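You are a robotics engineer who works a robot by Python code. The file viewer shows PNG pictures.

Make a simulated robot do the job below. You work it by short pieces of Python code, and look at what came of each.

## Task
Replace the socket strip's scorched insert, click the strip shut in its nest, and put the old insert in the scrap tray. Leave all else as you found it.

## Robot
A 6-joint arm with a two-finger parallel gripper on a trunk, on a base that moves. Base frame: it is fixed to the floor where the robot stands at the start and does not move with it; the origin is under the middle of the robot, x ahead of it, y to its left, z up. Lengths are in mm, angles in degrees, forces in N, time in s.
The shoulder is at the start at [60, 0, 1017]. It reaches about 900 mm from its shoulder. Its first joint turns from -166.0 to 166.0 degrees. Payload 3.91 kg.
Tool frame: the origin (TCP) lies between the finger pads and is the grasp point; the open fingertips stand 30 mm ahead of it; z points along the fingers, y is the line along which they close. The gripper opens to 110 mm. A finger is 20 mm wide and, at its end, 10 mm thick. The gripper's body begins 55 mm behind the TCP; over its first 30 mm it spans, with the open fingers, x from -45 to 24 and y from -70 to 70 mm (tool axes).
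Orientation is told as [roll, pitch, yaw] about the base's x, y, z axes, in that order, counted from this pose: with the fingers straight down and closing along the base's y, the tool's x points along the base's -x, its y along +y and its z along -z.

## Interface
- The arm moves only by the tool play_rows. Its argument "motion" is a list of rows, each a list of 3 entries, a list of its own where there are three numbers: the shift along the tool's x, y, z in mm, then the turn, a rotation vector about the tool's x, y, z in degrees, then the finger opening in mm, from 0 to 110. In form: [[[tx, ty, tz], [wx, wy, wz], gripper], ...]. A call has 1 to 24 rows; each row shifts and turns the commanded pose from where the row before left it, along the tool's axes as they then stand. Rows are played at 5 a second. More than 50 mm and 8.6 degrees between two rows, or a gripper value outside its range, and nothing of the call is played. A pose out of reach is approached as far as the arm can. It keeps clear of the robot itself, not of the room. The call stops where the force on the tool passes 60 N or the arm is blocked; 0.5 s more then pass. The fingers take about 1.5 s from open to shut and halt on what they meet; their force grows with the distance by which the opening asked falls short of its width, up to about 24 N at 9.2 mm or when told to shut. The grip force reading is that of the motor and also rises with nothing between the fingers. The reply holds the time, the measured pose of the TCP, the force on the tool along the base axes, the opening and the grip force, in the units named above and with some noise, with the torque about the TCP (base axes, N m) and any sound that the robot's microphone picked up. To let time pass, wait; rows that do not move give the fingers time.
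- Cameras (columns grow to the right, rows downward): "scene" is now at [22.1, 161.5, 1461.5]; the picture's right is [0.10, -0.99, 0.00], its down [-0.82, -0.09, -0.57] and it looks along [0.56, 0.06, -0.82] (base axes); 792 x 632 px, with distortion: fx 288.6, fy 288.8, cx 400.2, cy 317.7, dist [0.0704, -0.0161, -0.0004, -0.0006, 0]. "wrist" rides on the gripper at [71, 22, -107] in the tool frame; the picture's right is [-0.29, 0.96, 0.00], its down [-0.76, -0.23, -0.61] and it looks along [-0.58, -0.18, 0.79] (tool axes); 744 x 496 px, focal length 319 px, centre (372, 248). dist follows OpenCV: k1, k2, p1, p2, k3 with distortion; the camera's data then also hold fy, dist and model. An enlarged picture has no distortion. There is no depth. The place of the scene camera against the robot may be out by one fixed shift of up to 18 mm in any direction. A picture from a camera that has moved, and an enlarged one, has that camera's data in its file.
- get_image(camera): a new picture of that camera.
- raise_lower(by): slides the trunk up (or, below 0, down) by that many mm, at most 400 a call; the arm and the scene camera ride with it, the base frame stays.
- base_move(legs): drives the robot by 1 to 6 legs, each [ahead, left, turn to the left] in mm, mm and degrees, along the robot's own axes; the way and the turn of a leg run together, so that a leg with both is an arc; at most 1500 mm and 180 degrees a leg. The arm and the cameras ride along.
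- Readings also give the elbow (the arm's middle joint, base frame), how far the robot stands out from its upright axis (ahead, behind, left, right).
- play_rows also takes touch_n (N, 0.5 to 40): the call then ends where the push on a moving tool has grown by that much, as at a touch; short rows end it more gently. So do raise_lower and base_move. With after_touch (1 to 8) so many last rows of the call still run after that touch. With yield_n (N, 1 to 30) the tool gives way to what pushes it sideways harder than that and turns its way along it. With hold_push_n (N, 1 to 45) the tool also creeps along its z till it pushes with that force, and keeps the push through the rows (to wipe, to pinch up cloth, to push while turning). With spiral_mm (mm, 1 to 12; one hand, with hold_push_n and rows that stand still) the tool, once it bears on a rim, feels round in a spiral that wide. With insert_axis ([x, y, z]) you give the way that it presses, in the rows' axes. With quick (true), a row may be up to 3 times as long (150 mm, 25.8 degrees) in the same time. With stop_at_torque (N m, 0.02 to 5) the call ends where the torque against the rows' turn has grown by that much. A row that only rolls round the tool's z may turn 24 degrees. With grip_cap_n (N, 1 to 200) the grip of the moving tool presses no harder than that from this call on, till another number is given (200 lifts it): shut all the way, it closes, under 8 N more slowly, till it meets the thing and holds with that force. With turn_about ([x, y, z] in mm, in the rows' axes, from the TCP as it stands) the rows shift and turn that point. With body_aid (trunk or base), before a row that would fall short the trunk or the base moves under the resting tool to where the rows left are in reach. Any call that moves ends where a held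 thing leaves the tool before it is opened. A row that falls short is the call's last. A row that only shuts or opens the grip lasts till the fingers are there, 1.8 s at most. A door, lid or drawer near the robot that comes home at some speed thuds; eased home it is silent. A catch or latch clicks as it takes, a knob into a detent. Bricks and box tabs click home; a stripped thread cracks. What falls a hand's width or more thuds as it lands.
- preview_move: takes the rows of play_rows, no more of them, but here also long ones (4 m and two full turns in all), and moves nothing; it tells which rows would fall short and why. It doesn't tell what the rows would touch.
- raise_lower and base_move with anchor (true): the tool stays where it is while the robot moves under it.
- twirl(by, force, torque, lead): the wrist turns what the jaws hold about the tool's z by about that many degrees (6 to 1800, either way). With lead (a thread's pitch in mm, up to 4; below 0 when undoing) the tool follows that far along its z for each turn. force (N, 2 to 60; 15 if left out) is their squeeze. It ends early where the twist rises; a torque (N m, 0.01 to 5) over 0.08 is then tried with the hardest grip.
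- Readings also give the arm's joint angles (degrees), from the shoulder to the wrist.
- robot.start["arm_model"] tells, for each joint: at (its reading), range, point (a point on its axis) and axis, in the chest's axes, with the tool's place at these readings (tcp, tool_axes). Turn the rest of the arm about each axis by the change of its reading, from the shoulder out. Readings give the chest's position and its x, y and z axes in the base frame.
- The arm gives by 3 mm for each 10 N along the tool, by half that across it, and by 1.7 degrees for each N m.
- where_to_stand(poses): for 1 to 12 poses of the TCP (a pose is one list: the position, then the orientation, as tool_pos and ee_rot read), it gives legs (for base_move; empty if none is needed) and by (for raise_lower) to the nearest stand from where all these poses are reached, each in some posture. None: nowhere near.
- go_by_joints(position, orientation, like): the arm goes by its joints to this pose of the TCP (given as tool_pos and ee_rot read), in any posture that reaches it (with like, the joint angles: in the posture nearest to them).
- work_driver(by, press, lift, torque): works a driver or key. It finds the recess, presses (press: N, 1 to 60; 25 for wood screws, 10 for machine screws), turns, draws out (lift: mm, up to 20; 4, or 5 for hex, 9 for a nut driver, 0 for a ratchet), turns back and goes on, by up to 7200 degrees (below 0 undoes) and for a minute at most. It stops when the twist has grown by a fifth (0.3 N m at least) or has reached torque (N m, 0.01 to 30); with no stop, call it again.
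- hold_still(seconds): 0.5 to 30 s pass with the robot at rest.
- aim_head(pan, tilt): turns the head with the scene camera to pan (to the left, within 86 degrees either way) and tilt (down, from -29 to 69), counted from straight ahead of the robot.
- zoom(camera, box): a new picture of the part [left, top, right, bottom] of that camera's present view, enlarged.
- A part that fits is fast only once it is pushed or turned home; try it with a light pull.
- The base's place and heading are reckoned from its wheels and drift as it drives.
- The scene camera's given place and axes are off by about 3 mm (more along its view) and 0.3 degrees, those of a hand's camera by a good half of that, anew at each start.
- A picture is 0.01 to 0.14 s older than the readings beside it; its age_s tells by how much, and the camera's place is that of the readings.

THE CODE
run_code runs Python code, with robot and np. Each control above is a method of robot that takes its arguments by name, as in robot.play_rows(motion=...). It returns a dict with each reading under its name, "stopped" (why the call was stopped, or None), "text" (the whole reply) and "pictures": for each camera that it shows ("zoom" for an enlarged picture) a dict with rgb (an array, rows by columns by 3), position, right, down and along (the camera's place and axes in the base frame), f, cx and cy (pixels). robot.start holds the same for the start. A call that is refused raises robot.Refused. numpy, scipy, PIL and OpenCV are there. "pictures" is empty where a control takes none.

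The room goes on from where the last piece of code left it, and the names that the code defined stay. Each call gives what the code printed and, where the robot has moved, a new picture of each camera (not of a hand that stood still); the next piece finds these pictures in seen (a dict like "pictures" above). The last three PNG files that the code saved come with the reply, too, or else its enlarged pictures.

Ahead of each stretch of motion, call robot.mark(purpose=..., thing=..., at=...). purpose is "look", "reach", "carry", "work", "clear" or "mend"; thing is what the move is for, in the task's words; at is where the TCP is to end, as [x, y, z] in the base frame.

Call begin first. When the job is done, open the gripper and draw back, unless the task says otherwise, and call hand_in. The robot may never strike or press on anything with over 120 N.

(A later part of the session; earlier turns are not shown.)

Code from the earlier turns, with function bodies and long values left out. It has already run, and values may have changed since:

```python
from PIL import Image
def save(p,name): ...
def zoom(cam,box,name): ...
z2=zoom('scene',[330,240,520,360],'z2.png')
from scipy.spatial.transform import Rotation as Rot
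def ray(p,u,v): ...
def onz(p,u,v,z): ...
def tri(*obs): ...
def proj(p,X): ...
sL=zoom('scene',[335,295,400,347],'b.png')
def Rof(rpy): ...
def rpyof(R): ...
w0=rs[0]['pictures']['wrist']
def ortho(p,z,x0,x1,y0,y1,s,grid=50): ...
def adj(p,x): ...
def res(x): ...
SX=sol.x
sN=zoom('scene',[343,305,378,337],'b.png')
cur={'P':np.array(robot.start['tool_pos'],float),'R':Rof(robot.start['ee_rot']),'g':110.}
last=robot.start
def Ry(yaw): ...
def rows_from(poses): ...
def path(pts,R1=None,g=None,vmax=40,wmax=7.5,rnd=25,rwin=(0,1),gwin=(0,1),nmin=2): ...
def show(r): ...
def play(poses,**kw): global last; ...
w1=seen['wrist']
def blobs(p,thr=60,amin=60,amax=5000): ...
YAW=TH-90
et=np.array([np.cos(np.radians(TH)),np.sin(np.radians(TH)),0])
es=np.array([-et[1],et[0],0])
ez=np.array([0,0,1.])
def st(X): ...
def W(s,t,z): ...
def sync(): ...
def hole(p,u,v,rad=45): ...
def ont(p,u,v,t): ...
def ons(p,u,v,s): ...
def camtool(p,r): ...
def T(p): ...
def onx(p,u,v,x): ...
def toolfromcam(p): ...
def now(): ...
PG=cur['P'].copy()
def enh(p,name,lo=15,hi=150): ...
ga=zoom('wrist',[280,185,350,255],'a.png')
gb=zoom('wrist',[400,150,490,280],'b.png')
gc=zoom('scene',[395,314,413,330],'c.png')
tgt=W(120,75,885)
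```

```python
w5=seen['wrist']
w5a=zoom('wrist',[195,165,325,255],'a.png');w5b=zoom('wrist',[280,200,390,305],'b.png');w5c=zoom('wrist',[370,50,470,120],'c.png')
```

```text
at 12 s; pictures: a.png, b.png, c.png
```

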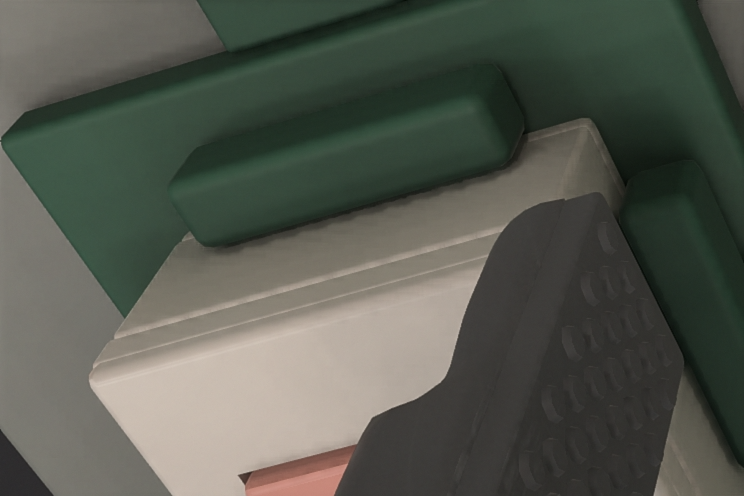

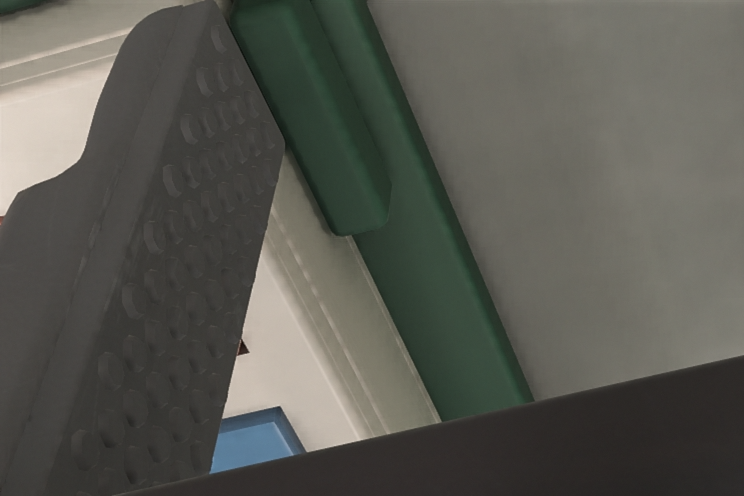

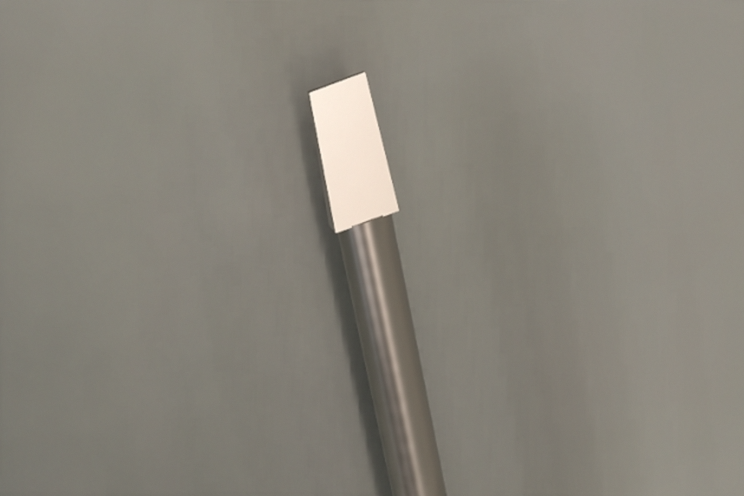

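```python
sD=zoom('scene',[330,270,395,322],'a.png')
wD=zoom('wrist',[380,140,520,275],'b.png')
print({k:v for k,v in z2.items() if k!='rgb'})
Image.fromarray(w0['rgb'][100:270,400:640]).resize((960,680),Image.BICUBIC).save('c.png')
print(onz(w5,239,154,804),st(onz(w5,239,154,804)),st(tri((w5,239,154),(adj(sN,SX),124,426))[0]))
print('nest corner',st(tri((w5a,3,146),(adj(sL,SX),185,549))[0]),st(tri((w5a,25,112),(adj(sL,SX),189,563))[0]))
print('cover corner',st(tri((w5a,90,381),(adj(sL,SX),238,400))[0]))
```

```text
{'position': array([  22.1,  161.5, 1461.5]), 'right': array([ 0.1 , -0.99,  0.  ]), 'down': array([-0.82, -0.09, -0.57]), 'along': array([ 0.56,  0.06, -0.82]), 'f': 1213.7, 'cx': 293.5, 'cy': 389.6, 'age_s': 0.048}
[416.39 353.72 804.  ] [144.02   1.   804.  ] [144.43   0.34 803.06]
nest corner [131.26 -41.14 803.81] [131.76 -40.8  796.94]
cover corner [114.75 -25.98 835.39]
at 12 s; pictures: a.png, b.png, c.png
```

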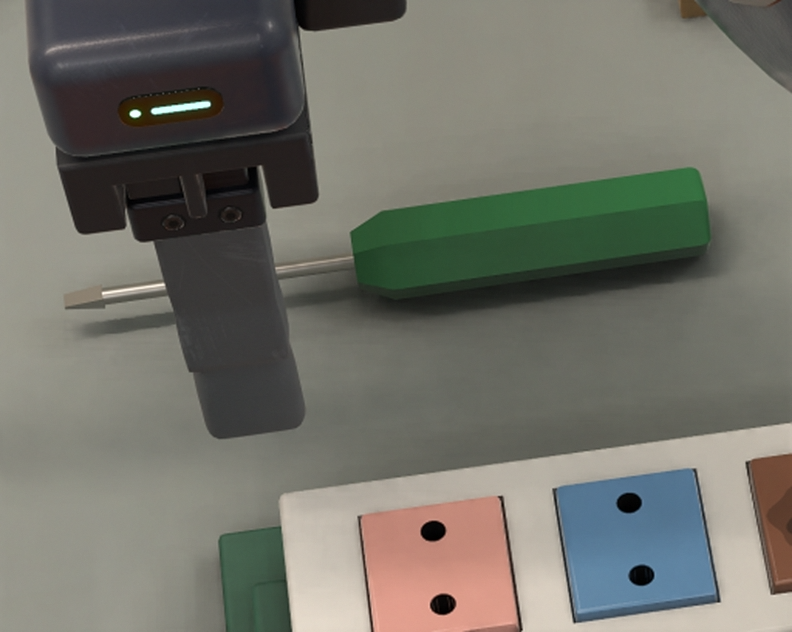

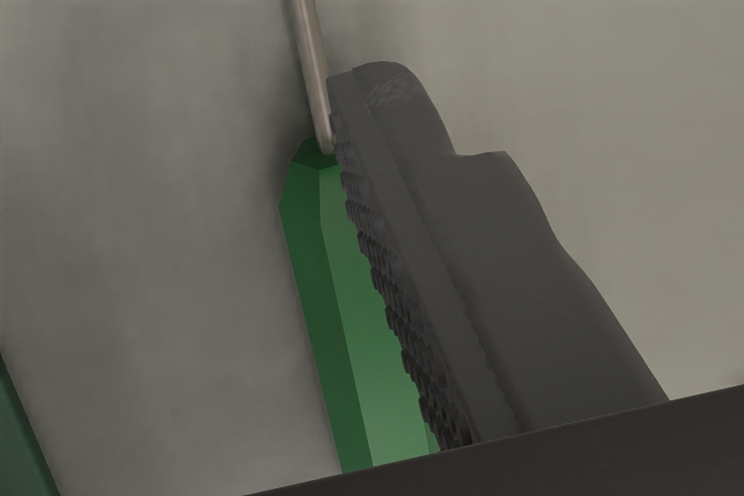

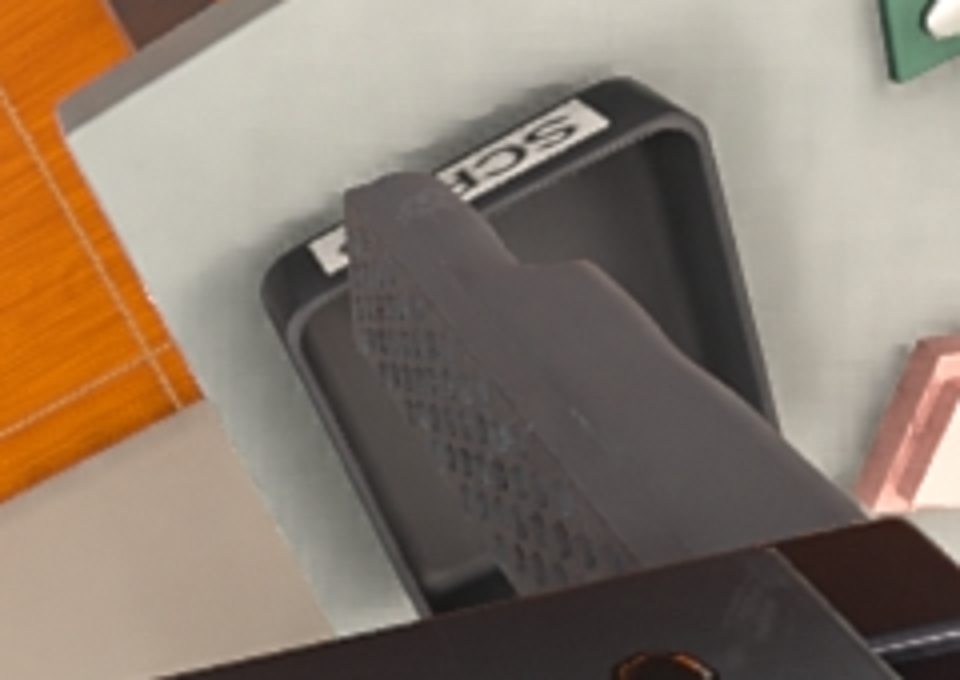

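```python
q=adj(sD,SX)
for n,a,b in [('tipF',(w5c,309,94),(q,65,309)),('tipB',(w5c,366,73),(q,64,295)),('bladeF',(w5c,335,233),(q,104,306)),('bladeB',(w5c,399,210),(q,101,286)),('hfront top',(wD,319,170),(q,353,254)),('shoulder top',(wD,321,211),(q,386,243)),('shoulder mid',(wD,279,206),(q,392,287))]:
    X,e=tri(a,b);print(n,st(X),e)
for uv in[(383,211),(386,243),(694,168),(701,201)]: print(st(onz(q,*uv,814)))
for uv in[(392,287),(706,245),(353,261),(65,302)]: print(st(onz(q,*uv,805)))
print('wrist',st(onz(w5c,337,83,805)),st(onz(wD,326,146,805)),st(onz(wD,279,206,805)),st(onz(wD,343,470,805)))
q=adj(z2,SX)
print('tray',[st(onz(q,u,v,824)) for u,v in[(556,226),(682,210),(742,343),(608,365)]])
print(st(tri((q,631,367),(w0,400+609/4,100+122/4))[0]),st(tri((q,626,381),(w0,400+578/4,100+99/4))[0]),st(tri((q,612,361),(w0,400+695/4,100+122/4))[0]))
print([st(onz(w1,u,v,814)) for u,v in[(545,66),(563,62)]])
```

```text
tipF [162.85 109.66 807.89] [1.1, 1.1]
tipB [162.94 113.77 808.02] [1.05, 1.05]
bladeF [153.75 109.49 807.63] [1.29, 1.29]
bladeB [154.09 114.16 809.26] [1.13, 1.13]
hfront top [ 95.48 109.59 814.69] [0.65, 0.65]
shoulder top [ 88.17 109.04 816.78] [0.27, 0.27]
shoulder mid [ 87.71 102.27 809.62] [0.46, 0.46]
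[ 87.87 121.46 814.  ]
[ 88.07 111.64 814.  ]
[ 13.74 122.72 814.  ]
[ 13.54 112.34 814.  ]
[ 88.17 105.65 805.  ]
[ 13.51 106.27 805.  ]
[ 96.53 114.99 805.  ]
[164.17 113.6  805.  ]
wrist [161.46 112.34 805.  ] [ 93.73 112.55 805.  ] [ 84.62 102.64 805.  ] [ 19.27 103.82 805.  ]
tray [array([-205.07,   97.58,  824.  ]), array([-295.89,   97.55,  824.  ]), array([-294.76,  -18.58,  824.  ]), array([-204.32,  -21.14,  824.  ])]
[-219.24  -23.65  821.81] [-219.21  -24.12  807.11] [-206.71  -18.91  827.01]
[array([ 12.29, 110.2 , 814.  ]), array([ 11.42, 120.35, 814.  ])]
at 12 s; pictures: none, as the robot has not moved
```

```python
def Rp(p,yaw=None): return Ry(YAW if yaw is None else yaw)@Rot.from_rotvec([0,p,0],degrees=True).as_matrix()
RD=Rp(35);CC=np.array([-3.7,0,25.6])
PD=W(77,112,806.3)-RD@CC
print(PD,proj(T(w0),RD.T@(W(163,112,806.3)-PD)))
ps=path([PD+28*ez],RD,42,vmax=25)
chk=ps+[(PD,RD,42),(PD+70*ez,RD,42),(W(-225,0,870),Rp(28),42)]
print(robot.preview_move(motion=rows_from(chk))['text'])
robot.mark(purpose='reach',thing='screwdriver',at=list(PD))
r=play(ps);now()
w6=zoom('wrist',[0,0,300,300],'a.png')
```

```text
[544.54 308.02 829.39] [330.1   32.95]
every row is in reach
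t 13.6 pos [546.5, 306.5, 856.9] rot [-0.1, 34.9, -74.0] F [0.6, -0.3, 0.4] T [0.01, -0.03, 0.01] w 43.2 ff 0.1 stop None
   > joints allow a turn about the tool's z of: [100.0, -240.0]
   cmd [544.54 308.02 857.39] [  0.   35.  -74.3] err [ 1.96 -1.52 -0.49]
   now [545.68 307.61 856.84] st [ 64.65 112.99 856.84] [  0.12  34.85 -74.05]
at 14 s; pictures: scene, wrist, a.png
```

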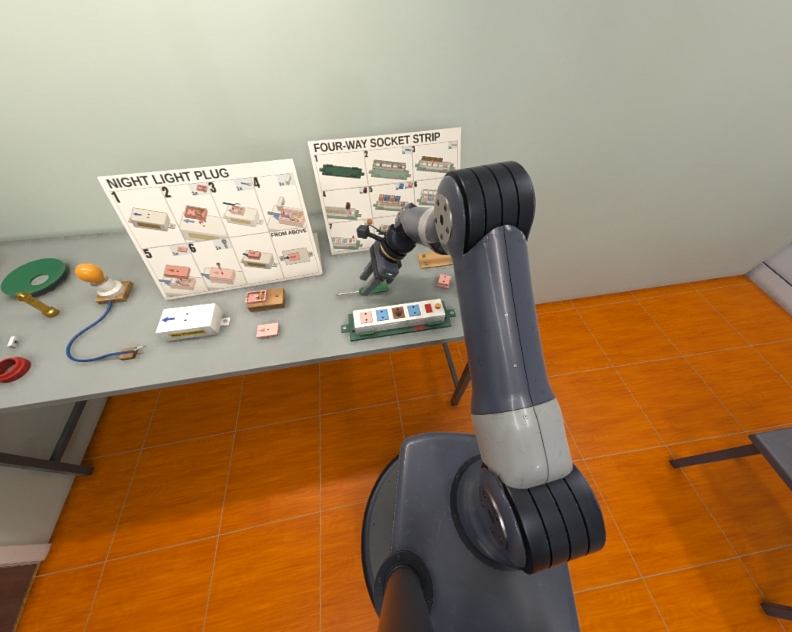

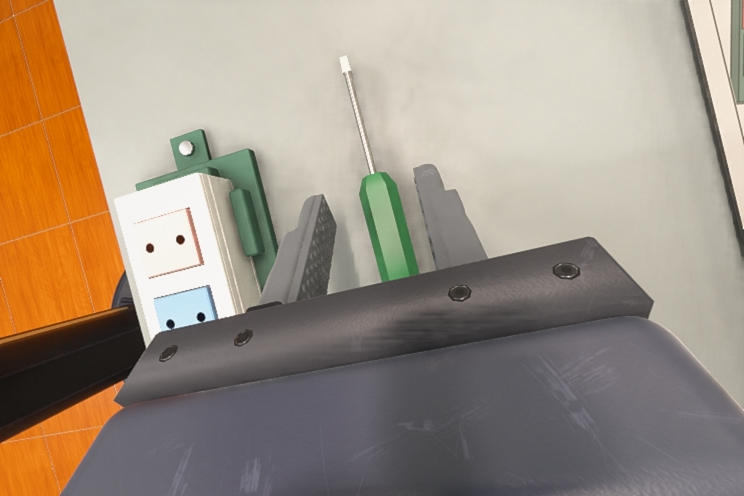

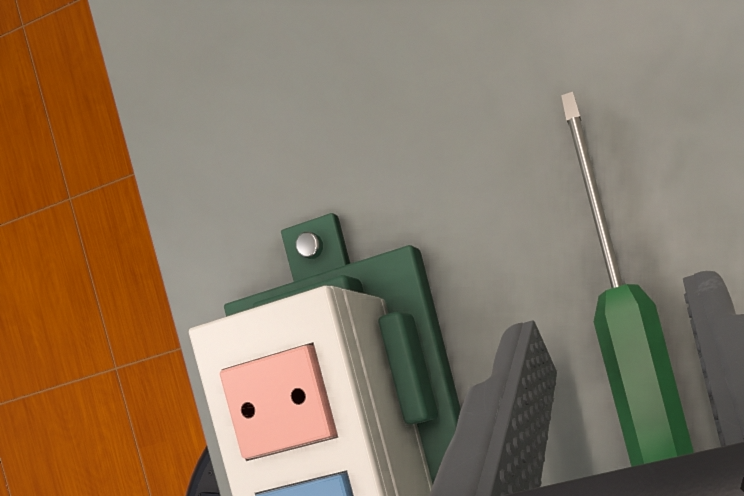

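```python
w6a=zoom('wrist',[175,160,275,240],'a.png');w6b=zoom('wrist',[190,240,290,320],'b.png');w6c=zoom('wrist',[330,160,450,290],'c.png')
for n,a,b in [('tipF',(w5c,309,94),(w6,561.5,95.5)),('tipB',(w5c,366,73),(w6,574,92)),('screw',(w5,239,154),(w6,307,245)),('corner',(w5a,90,381),(w6,188,329)),('shoulder',(wD,279,206),(w6,594,322))]:
    X,e=tri(a,b);print(n,st(X),e)
print([st(onz(w6,u,v,806.3)) for u,v in[(568,94),(594,322),(656,307),(630,466),(693,454)]])
```

```text
tipF [162.5  110.59 810.97] [0.75, 0.75]
tipB [162.54 114.75 810.37] [0.81, 0.81]
screw [144.74   2.73 805.78] [0.74, 0.74]
corner [115.86 -21.96 839.04] [0.68, 0.68]
shoulder [ 88.01 103.21 810.47] [0.75, 0.75]
[array([165.15, 112.94, 806.3 ]), array([ 88.82, 103.2 , 806.3 ]), array([ 88.25, 125.03, 806.3 ]), array([ 37.6 , 103.59, 806.3 ]), array([ 37.04, 125.63, 806.3 ])]
at 14 s; pictures: a.png, b.png, c.png
```

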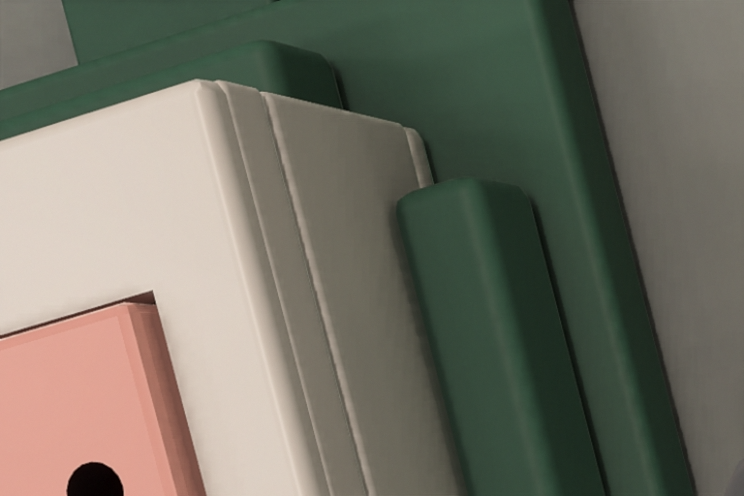

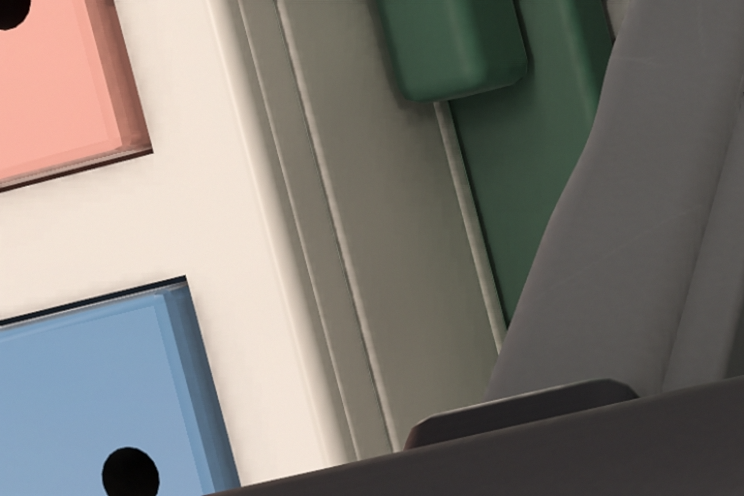

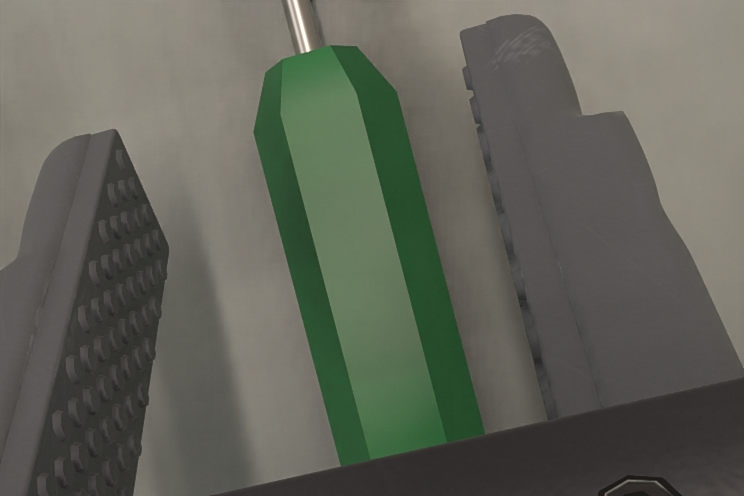

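```python
PD=PD+1.5*ez+0.5*et+0.5*es
r=play(path([PD],RD,34,vmax=6),touch_n=5)
if not r['stopped']:
    r=play([(PD,RD,8),(PD,RD,8)])
now()
w7=zoom('wrist',[250,0,490,290],'a.png');w7t=zoom('wrist',[290,0,380,70],'b.png');s7=zoom('scene',[330,260,400,316],'c.png')
```

```text
t 15.3 pos [546.8, 309.9, 830.4] rot [-0.2, 34.9, -74.3] F [0.0, -0.1, 0.0] T [0.0, -0.01, 0.03] w 34.6 ff 0.0 stop None
   > joints allow a turn about the tool's z of: [100.0, -240.0]
   cmd [544.88 308.63 830.89] [  0.   35.  -74.3] err [ 1.92  1.27 -0.49]
t 16.3 pos [546.6, 309.6, 830.5] rot [0.2, 34.7, -74.0] F [0.7, 0.8, 0.5] T [0.03, 0.0, -0.03] w 20.7 ff 23.2 stop None
   > mean force: [0.24, 0.2, 0.09]
   > joints allow a turn about the tool's z of: [100.0, -240.0]
   cmd [544.88 308.63 830.89] [  0.   35.  -74.3] err [ 1.72  0.97 -0.39]
   now [544.93 308.36 830.61] st [ 65.57 112.47 830.61] [  0.2   34.67 -74.  ]
at 16 s; pictures: scene, wrist, a.png, b.png, c.png
```

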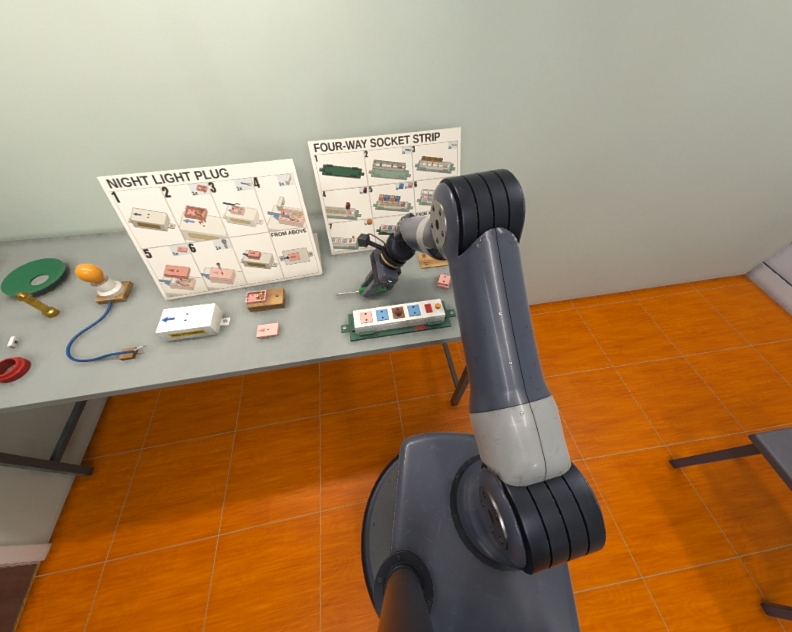

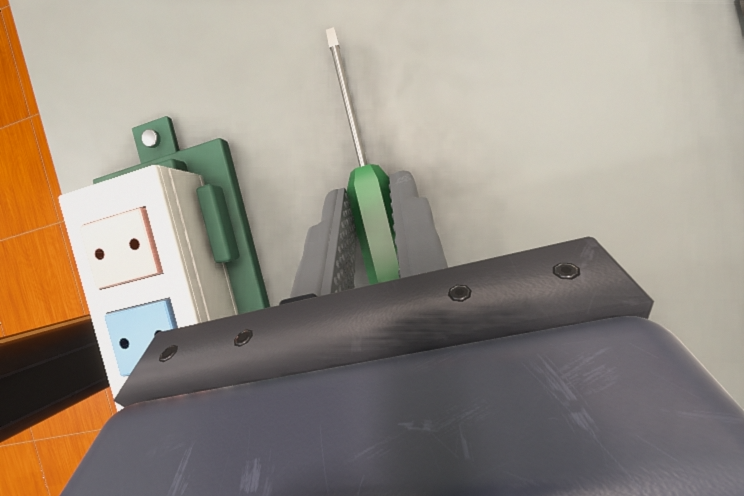

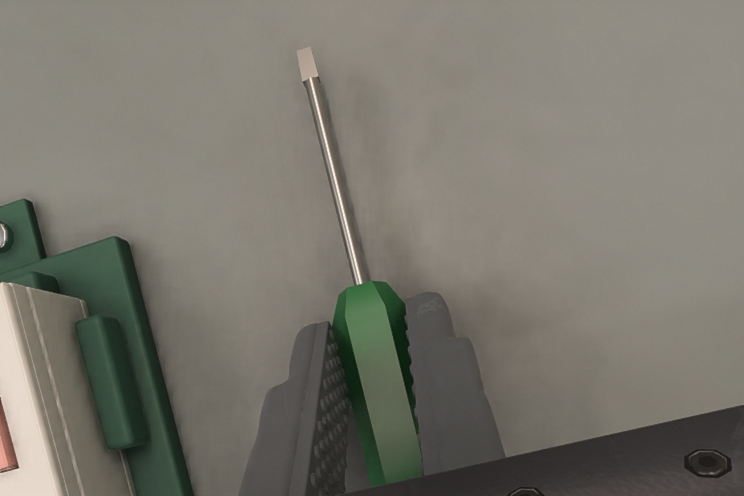

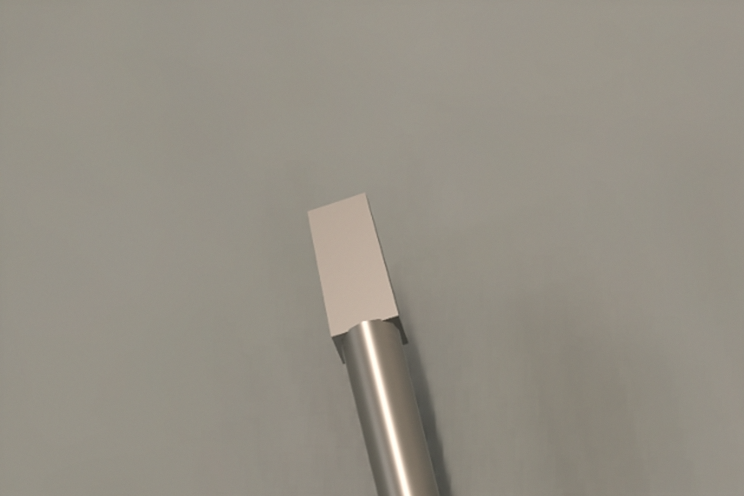

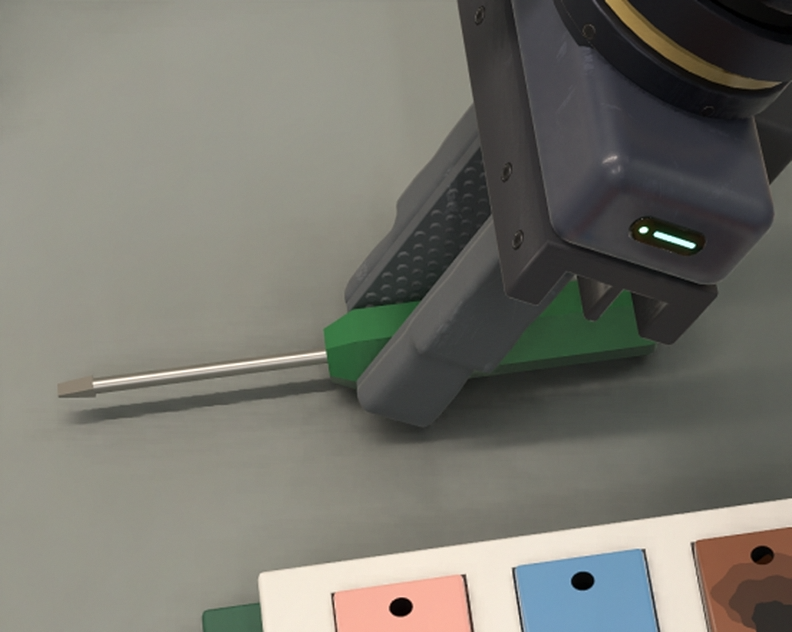

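```python
o,d=ray(T(w7t),336,202);ow=PD+RD@o;dw=RD@d;X=ow+dw*(807.7-ow[2])/dw[2];TIP=RD.T@(X-PD);print(TIP,st(X))
RP=Rp(26)
def tipP(s,t,z,R): return W(s,t,z)-R@TIP
tgt=tipP(-128,0,829,RP)
robot.mark(purpose='carry',thing='screwdriver',at=list(tgt))
ps=path([PD+55*ez,tipP(-100,70,868,RP),tipP(-136,0,862,RP),tgt],RP,8,vmax=36,rnd=35,rwin=(0.2,0.8))
r=play(ps);now()
w8=zoom('wrist',[250,0,410,110],'a.png');s8=zoom('scene',[420,275,500,339],'b.png')
```

```text
[68.39  0.4  76.2 ] [165.57 112.9  807.7 ]
t 19.8 pos [516.1, 0.6, 866.6] rot [0.2, 26.0, -74.3] F [-0.1, 0.0, -0.4] T [0.01, -0.03, 0.01] w 20.7 ff 23.9 stop None
   > joints allow a turn about the tool's z of: [120.0, -220.0]
   cmd [514.32   0.14 867.51] [  0.   26.  -74.3] err [ 1.78  0.46 -0.91]
   now [513.84  -0.56 866.48] st [-223.41   -1.06  866.48] [  0.12  25.85 -74.29]
at 20 s; pictures: scene, wrist, a.png, b.png
```

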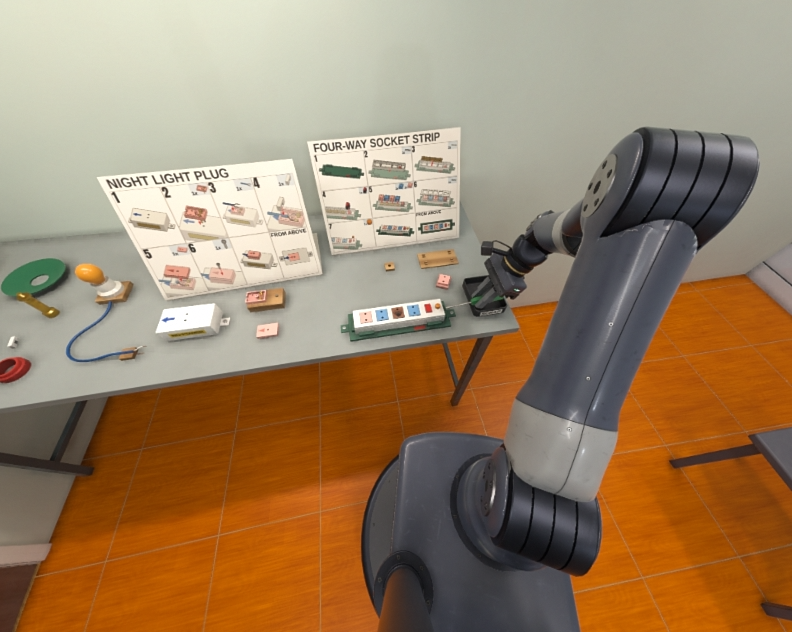

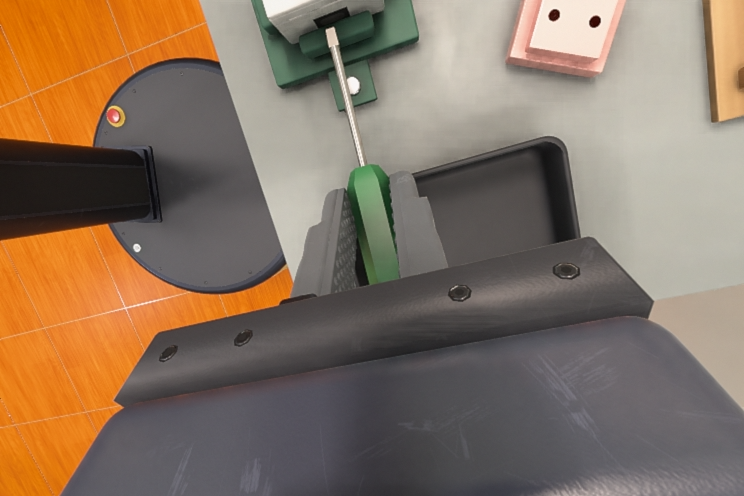

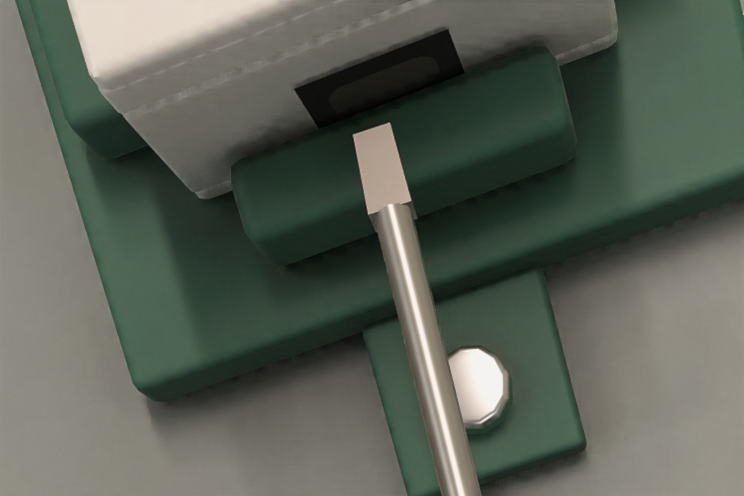

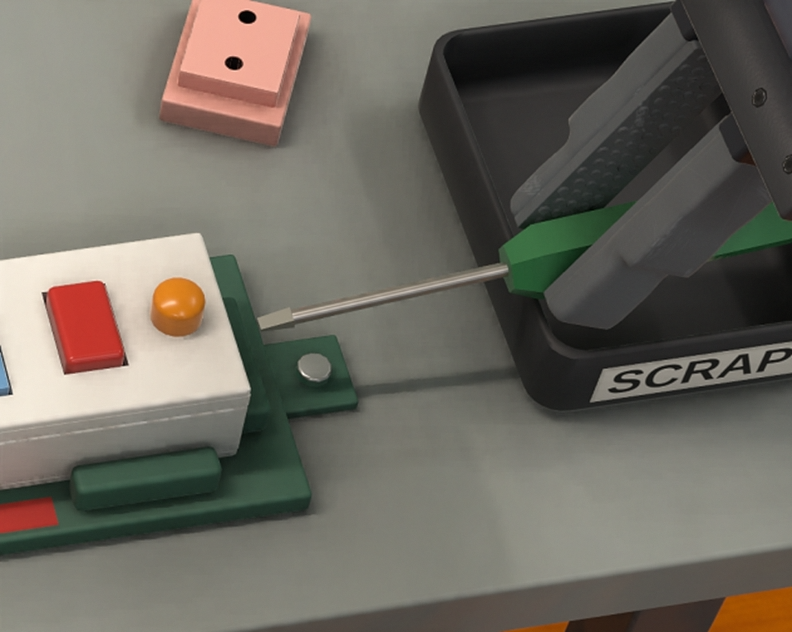

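```python
q=adj(s8,SX)
print('tip',st(tri((w8,372,129),(q,260,325))[0]),'seam corner',st(tri((w8,121,118),(q,246,413))[0]),'top corner',st(tri((w8,96,80),(q,251,392))[0]))
wI2=zoom('wrist',[500,0,640,90],'c.png')
P=cur['P'].copy()
robot.mark(purpose='work',thing="socket strip's cover",at=list(P+11*es))
r=play([(P+k*es,RP,8) for k in (2,4,5.5,6.5,7.3,8,8.6,9.2,9.8,10.4,11,11.6,12.2,12.8)],touch_n=4)
now()
w9=zoom('wrist',[270,0,390,80],'a.png');s9=zoom('scene',[425,290,475,330],'b.png')
```

```text
tip [-129.22    0.05  829.66] seam corner [-118.84  -26.07  827.92] top corner [-119.24  -25.12  836.33]
t 23.3 pos [511.9, 9.9, 869.3] rot [0.2, 25.9, -74.3] F [1.2, -1.5, -0.7] T [-0.01, -0.03, 0.05] w 20.7 ff 23.8 stop stopped in row 14: the force on the tool changed by as much as was asked; the commanded pose now lies on the row's line, as far along as the tool got
   > joints allow a turn about the tool's z of: [120.0, -220.0]
   > stopped in row 14: the force on the tool changed by as much as was asked; the commanded pose now lies on the row's line, as far along as the tool got
   now [511.31   9.45 868.7 ] st [-213.09   -0.78  868.7 ] [  0.17  25.75 -74.24]
at 23 s; pictures: scene, wrist, c.png, a.png, b.png
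```

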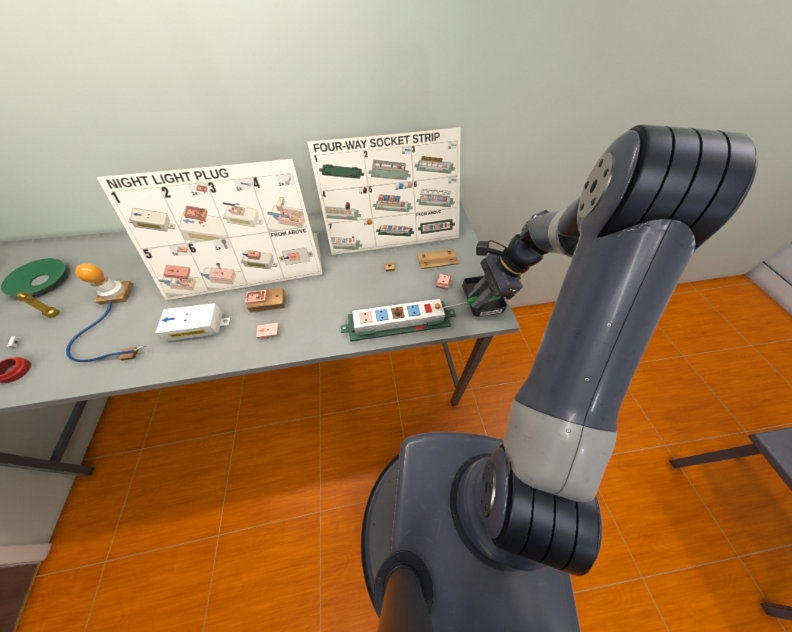

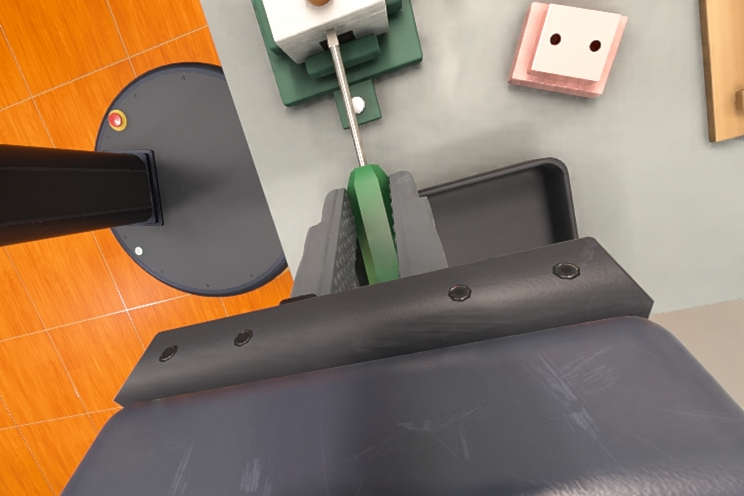

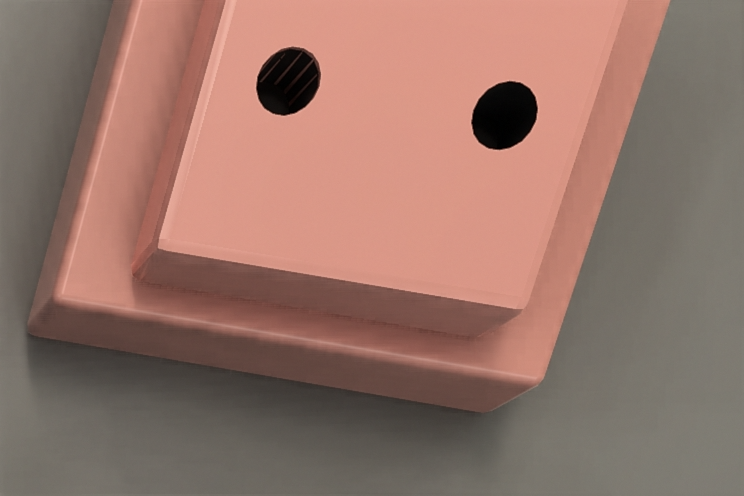

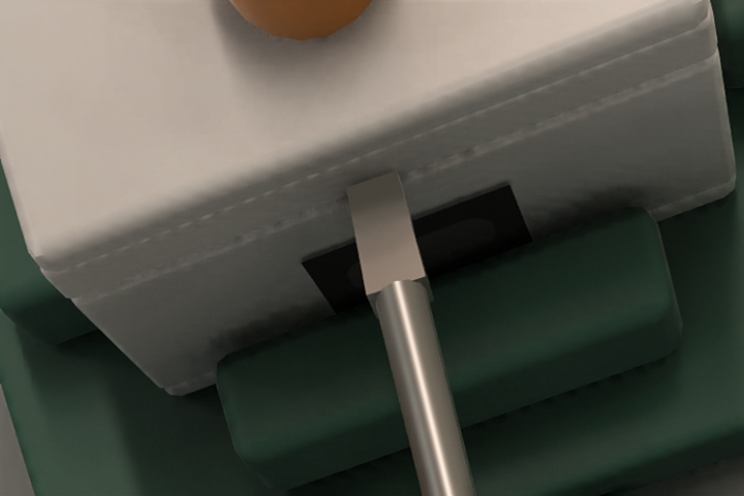

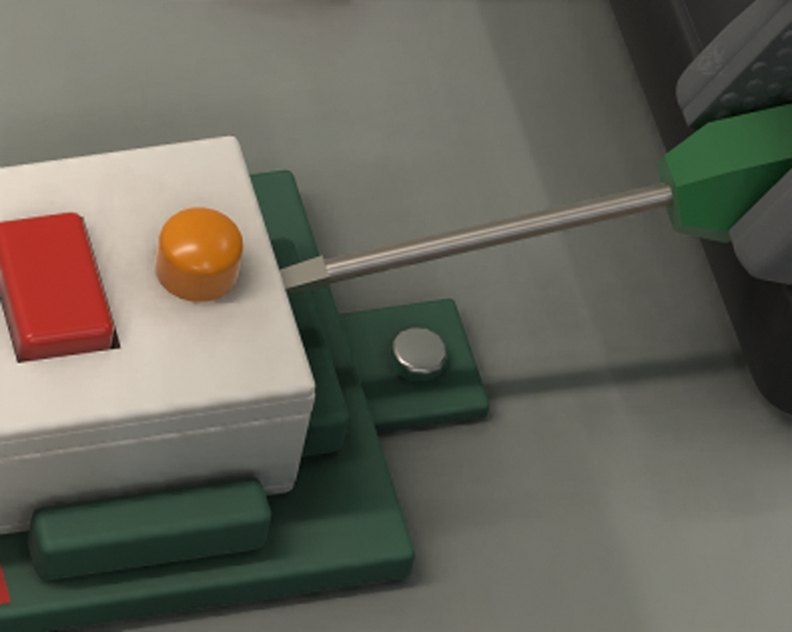

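```python
cur['R']=RP;P=cur['P'].copy()
ax=es*np.cos(np.radians(9))-ez*np.sin(np.radians(9))
P1=P-0.4*es-1.3*ez
r=play([(P-0.4*es-0.6*ez,RP,8),(P1,RP,8)]+[(P1+k*ax,RP,8) for k in (0.6,1.2,1.8,2.4,3.0,3.0,3.0)],touch_n=16)
now()
w9=zoom('wrist',[270,0,390,80],'a.png');s9=zoom('scene',[425,290,475,330],'b.png')
```

```text
t 25.2 pos [512.8, 9.9, 866.8] rot [0.3, 25.6, -74.4] F [1.6, -7.2, 0.5] T [-0.14, -0.04, -0.02] w 20.7 ff 23.6 stop None
   > mean force: [1.45, -5.62, -0.08]
   > joints allow a turn about the tool's z of: [120.0, -220.0]
   cmd [511.21  12.37 867.53] [  0.   26.  -74.3] err [ 1.59 -2.47 -0.73]
   now [511.57  10.96 867.24] st [-211.71   -0.12  867.24] [  0.16  25.62 -74.23]
at 25 s; pictures: scene, wrist, a.png, b.png
```

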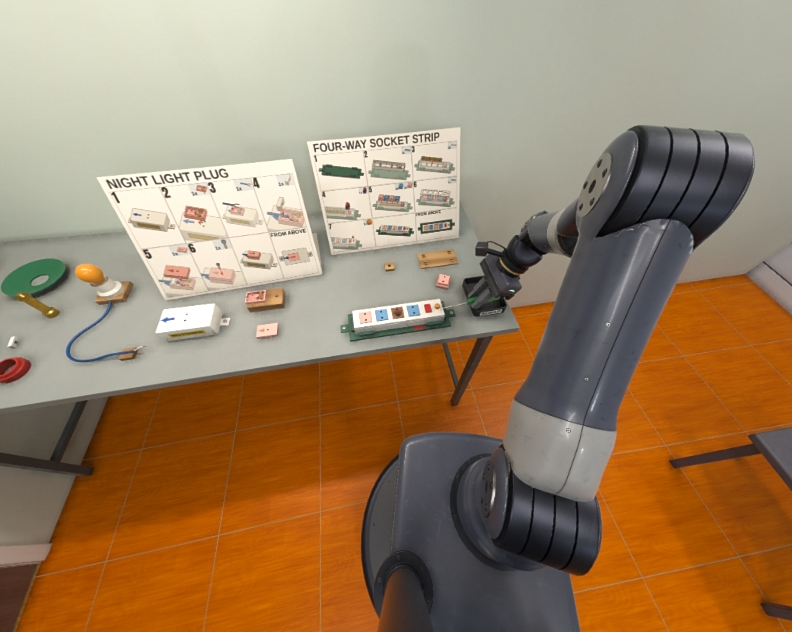

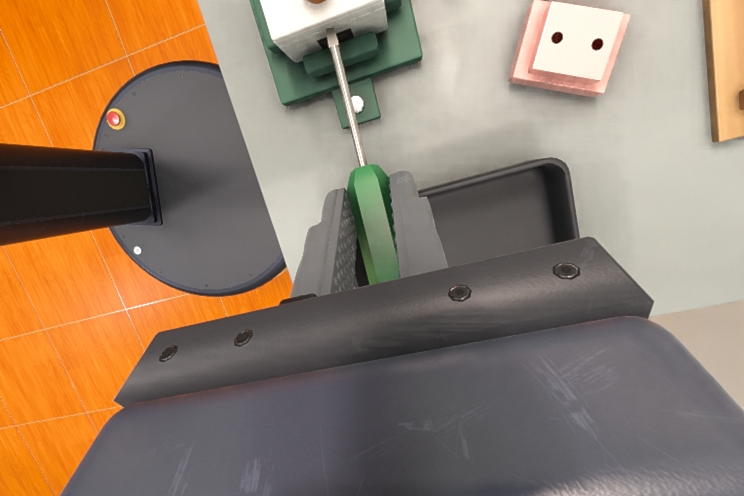

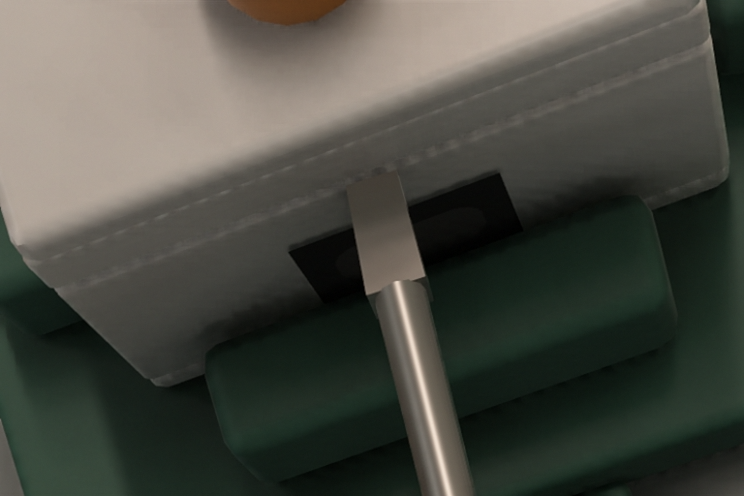

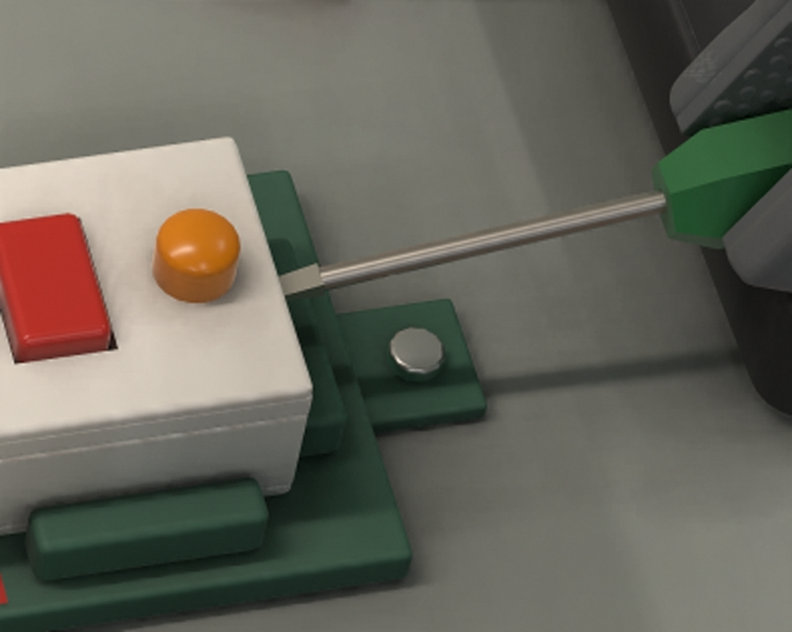

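```python
P=cur['P'].copy()
r=play([(P+k*es,RP,8) for k in (0.8,1.6,2.4,3.2,4.0,4,4)],touch_n=14)
now()
w9=zoom('wrist',[270,0,390,80],'a.png');s9=zoom('scene',[425,290,475,330],'b.png')
```

```text
t 26.9 pos [511.8, 11.3, 867.9] rot [0.3, 24.9, -74.1] F [3.8, -14.9, 0.9] T [-0.39, -0.08, 0.05] w 20.7 ff 23.2 stop None
   > mean force: [3.61, -14.56, 0.56]
   > joints allow a turn about the tool's z of: [120.0, -220.0]
   cmd [510.12  16.22 867.53] [  0.   26.  -74.3] err [ 1.68 -4.92  0.37]
   now [511.64  10.51 867.01] st [-212.15   -0.18  867.01] [  0.41  24.84 -74.13]
at 27 s; pictures: scene, wrist, a.png, b.png
```

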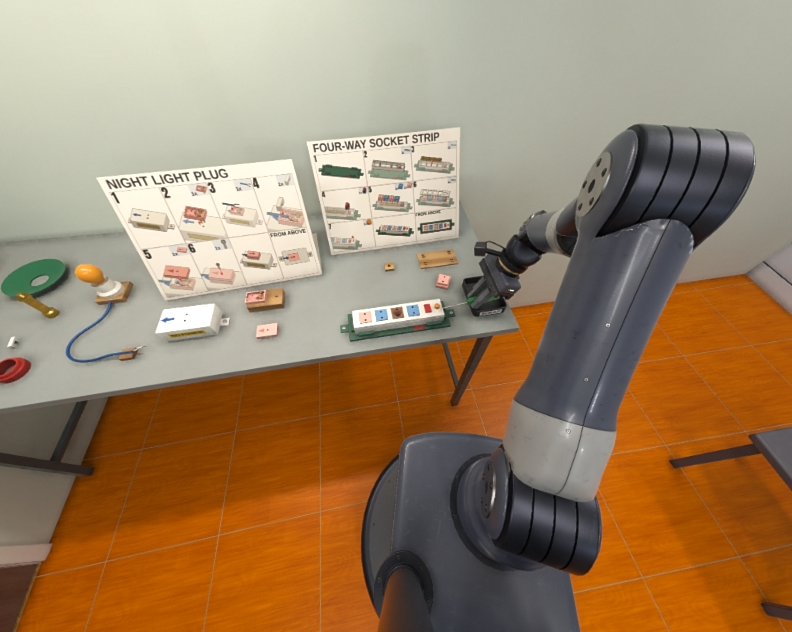

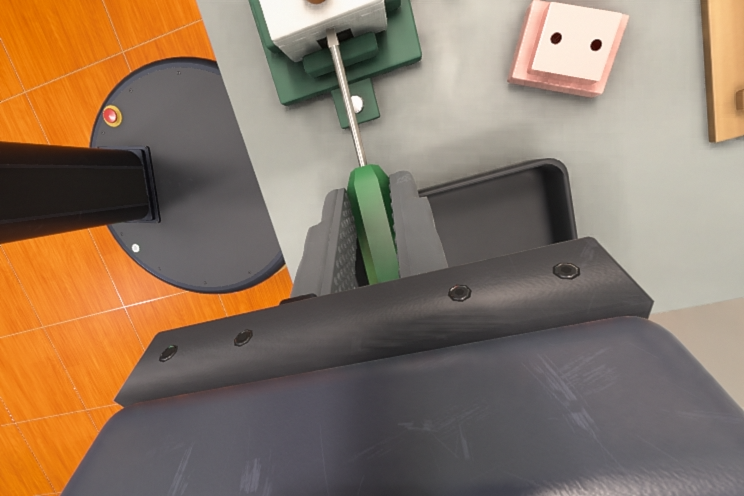

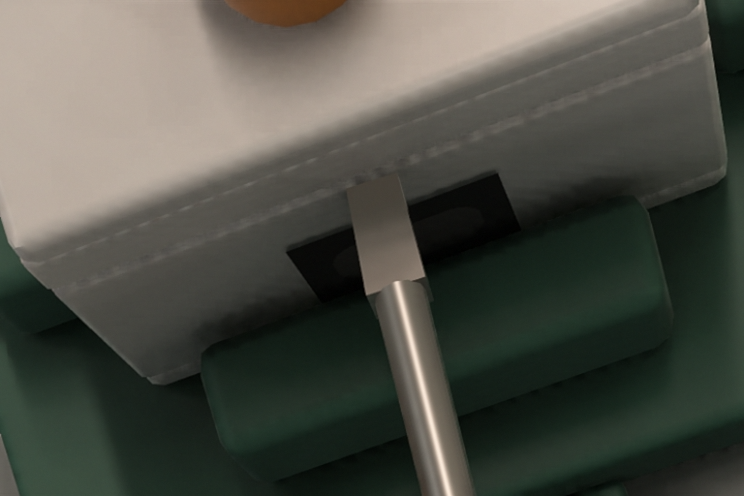

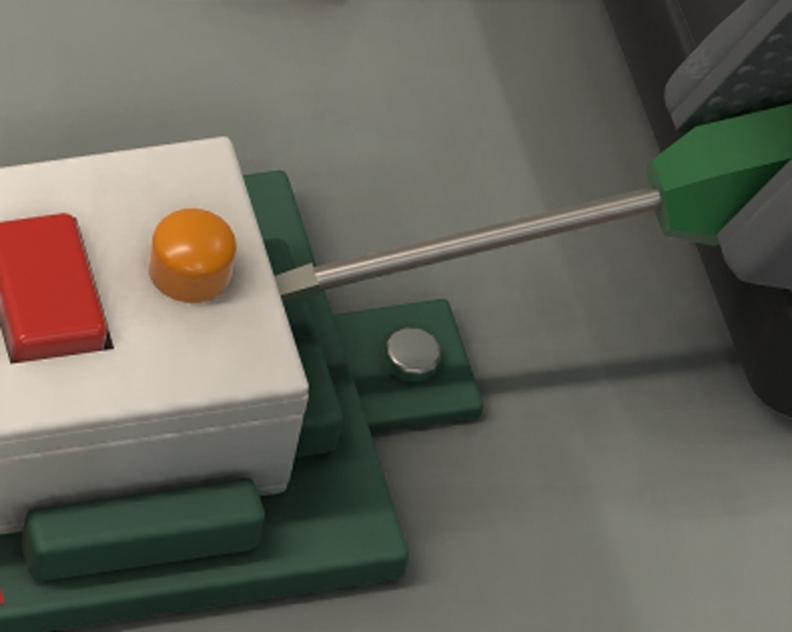

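```python
P=cur['P'].copy();tip=P+RP@TIP
def tw(a):
    R=Rot.from_rotvec(ax*a,degrees=True).as_matrix()@RP;return (tip-R@TIP,R,8)
r=play([tw(a) for a in (3,7,11,15,18,18,18)],touch_n=14)
now()
w9=zoom('wrist',[270,0,390,80],'a.png');s9=zoom('scene',[425,290,475,330],'b.png')
```

```text
t 28.4 pos [518.9, 13.1, 867.6] rot [-19.1, 23.2, -85.0] F [4.6, -14.2, 0.3] T [-0.44, -0.1, 0.13] w 20.7 ff 23.9 stop None
   > mean force: [3.73, -14.19, 0.2]
   > joints allow a turn about the tool's z of: [100.0, -240.0]
   cmd [517.09  18.01 866.53] [-19.56  24.25 -85.51] err [ 1.81 -4.91  1.07]
   now [518.33  12.62 866.94] st [-211.94    6.83  866.94] [-19.12  23.13 -84.81]
at 28 s; pictures: scene, wrist, a.png, b.png
```

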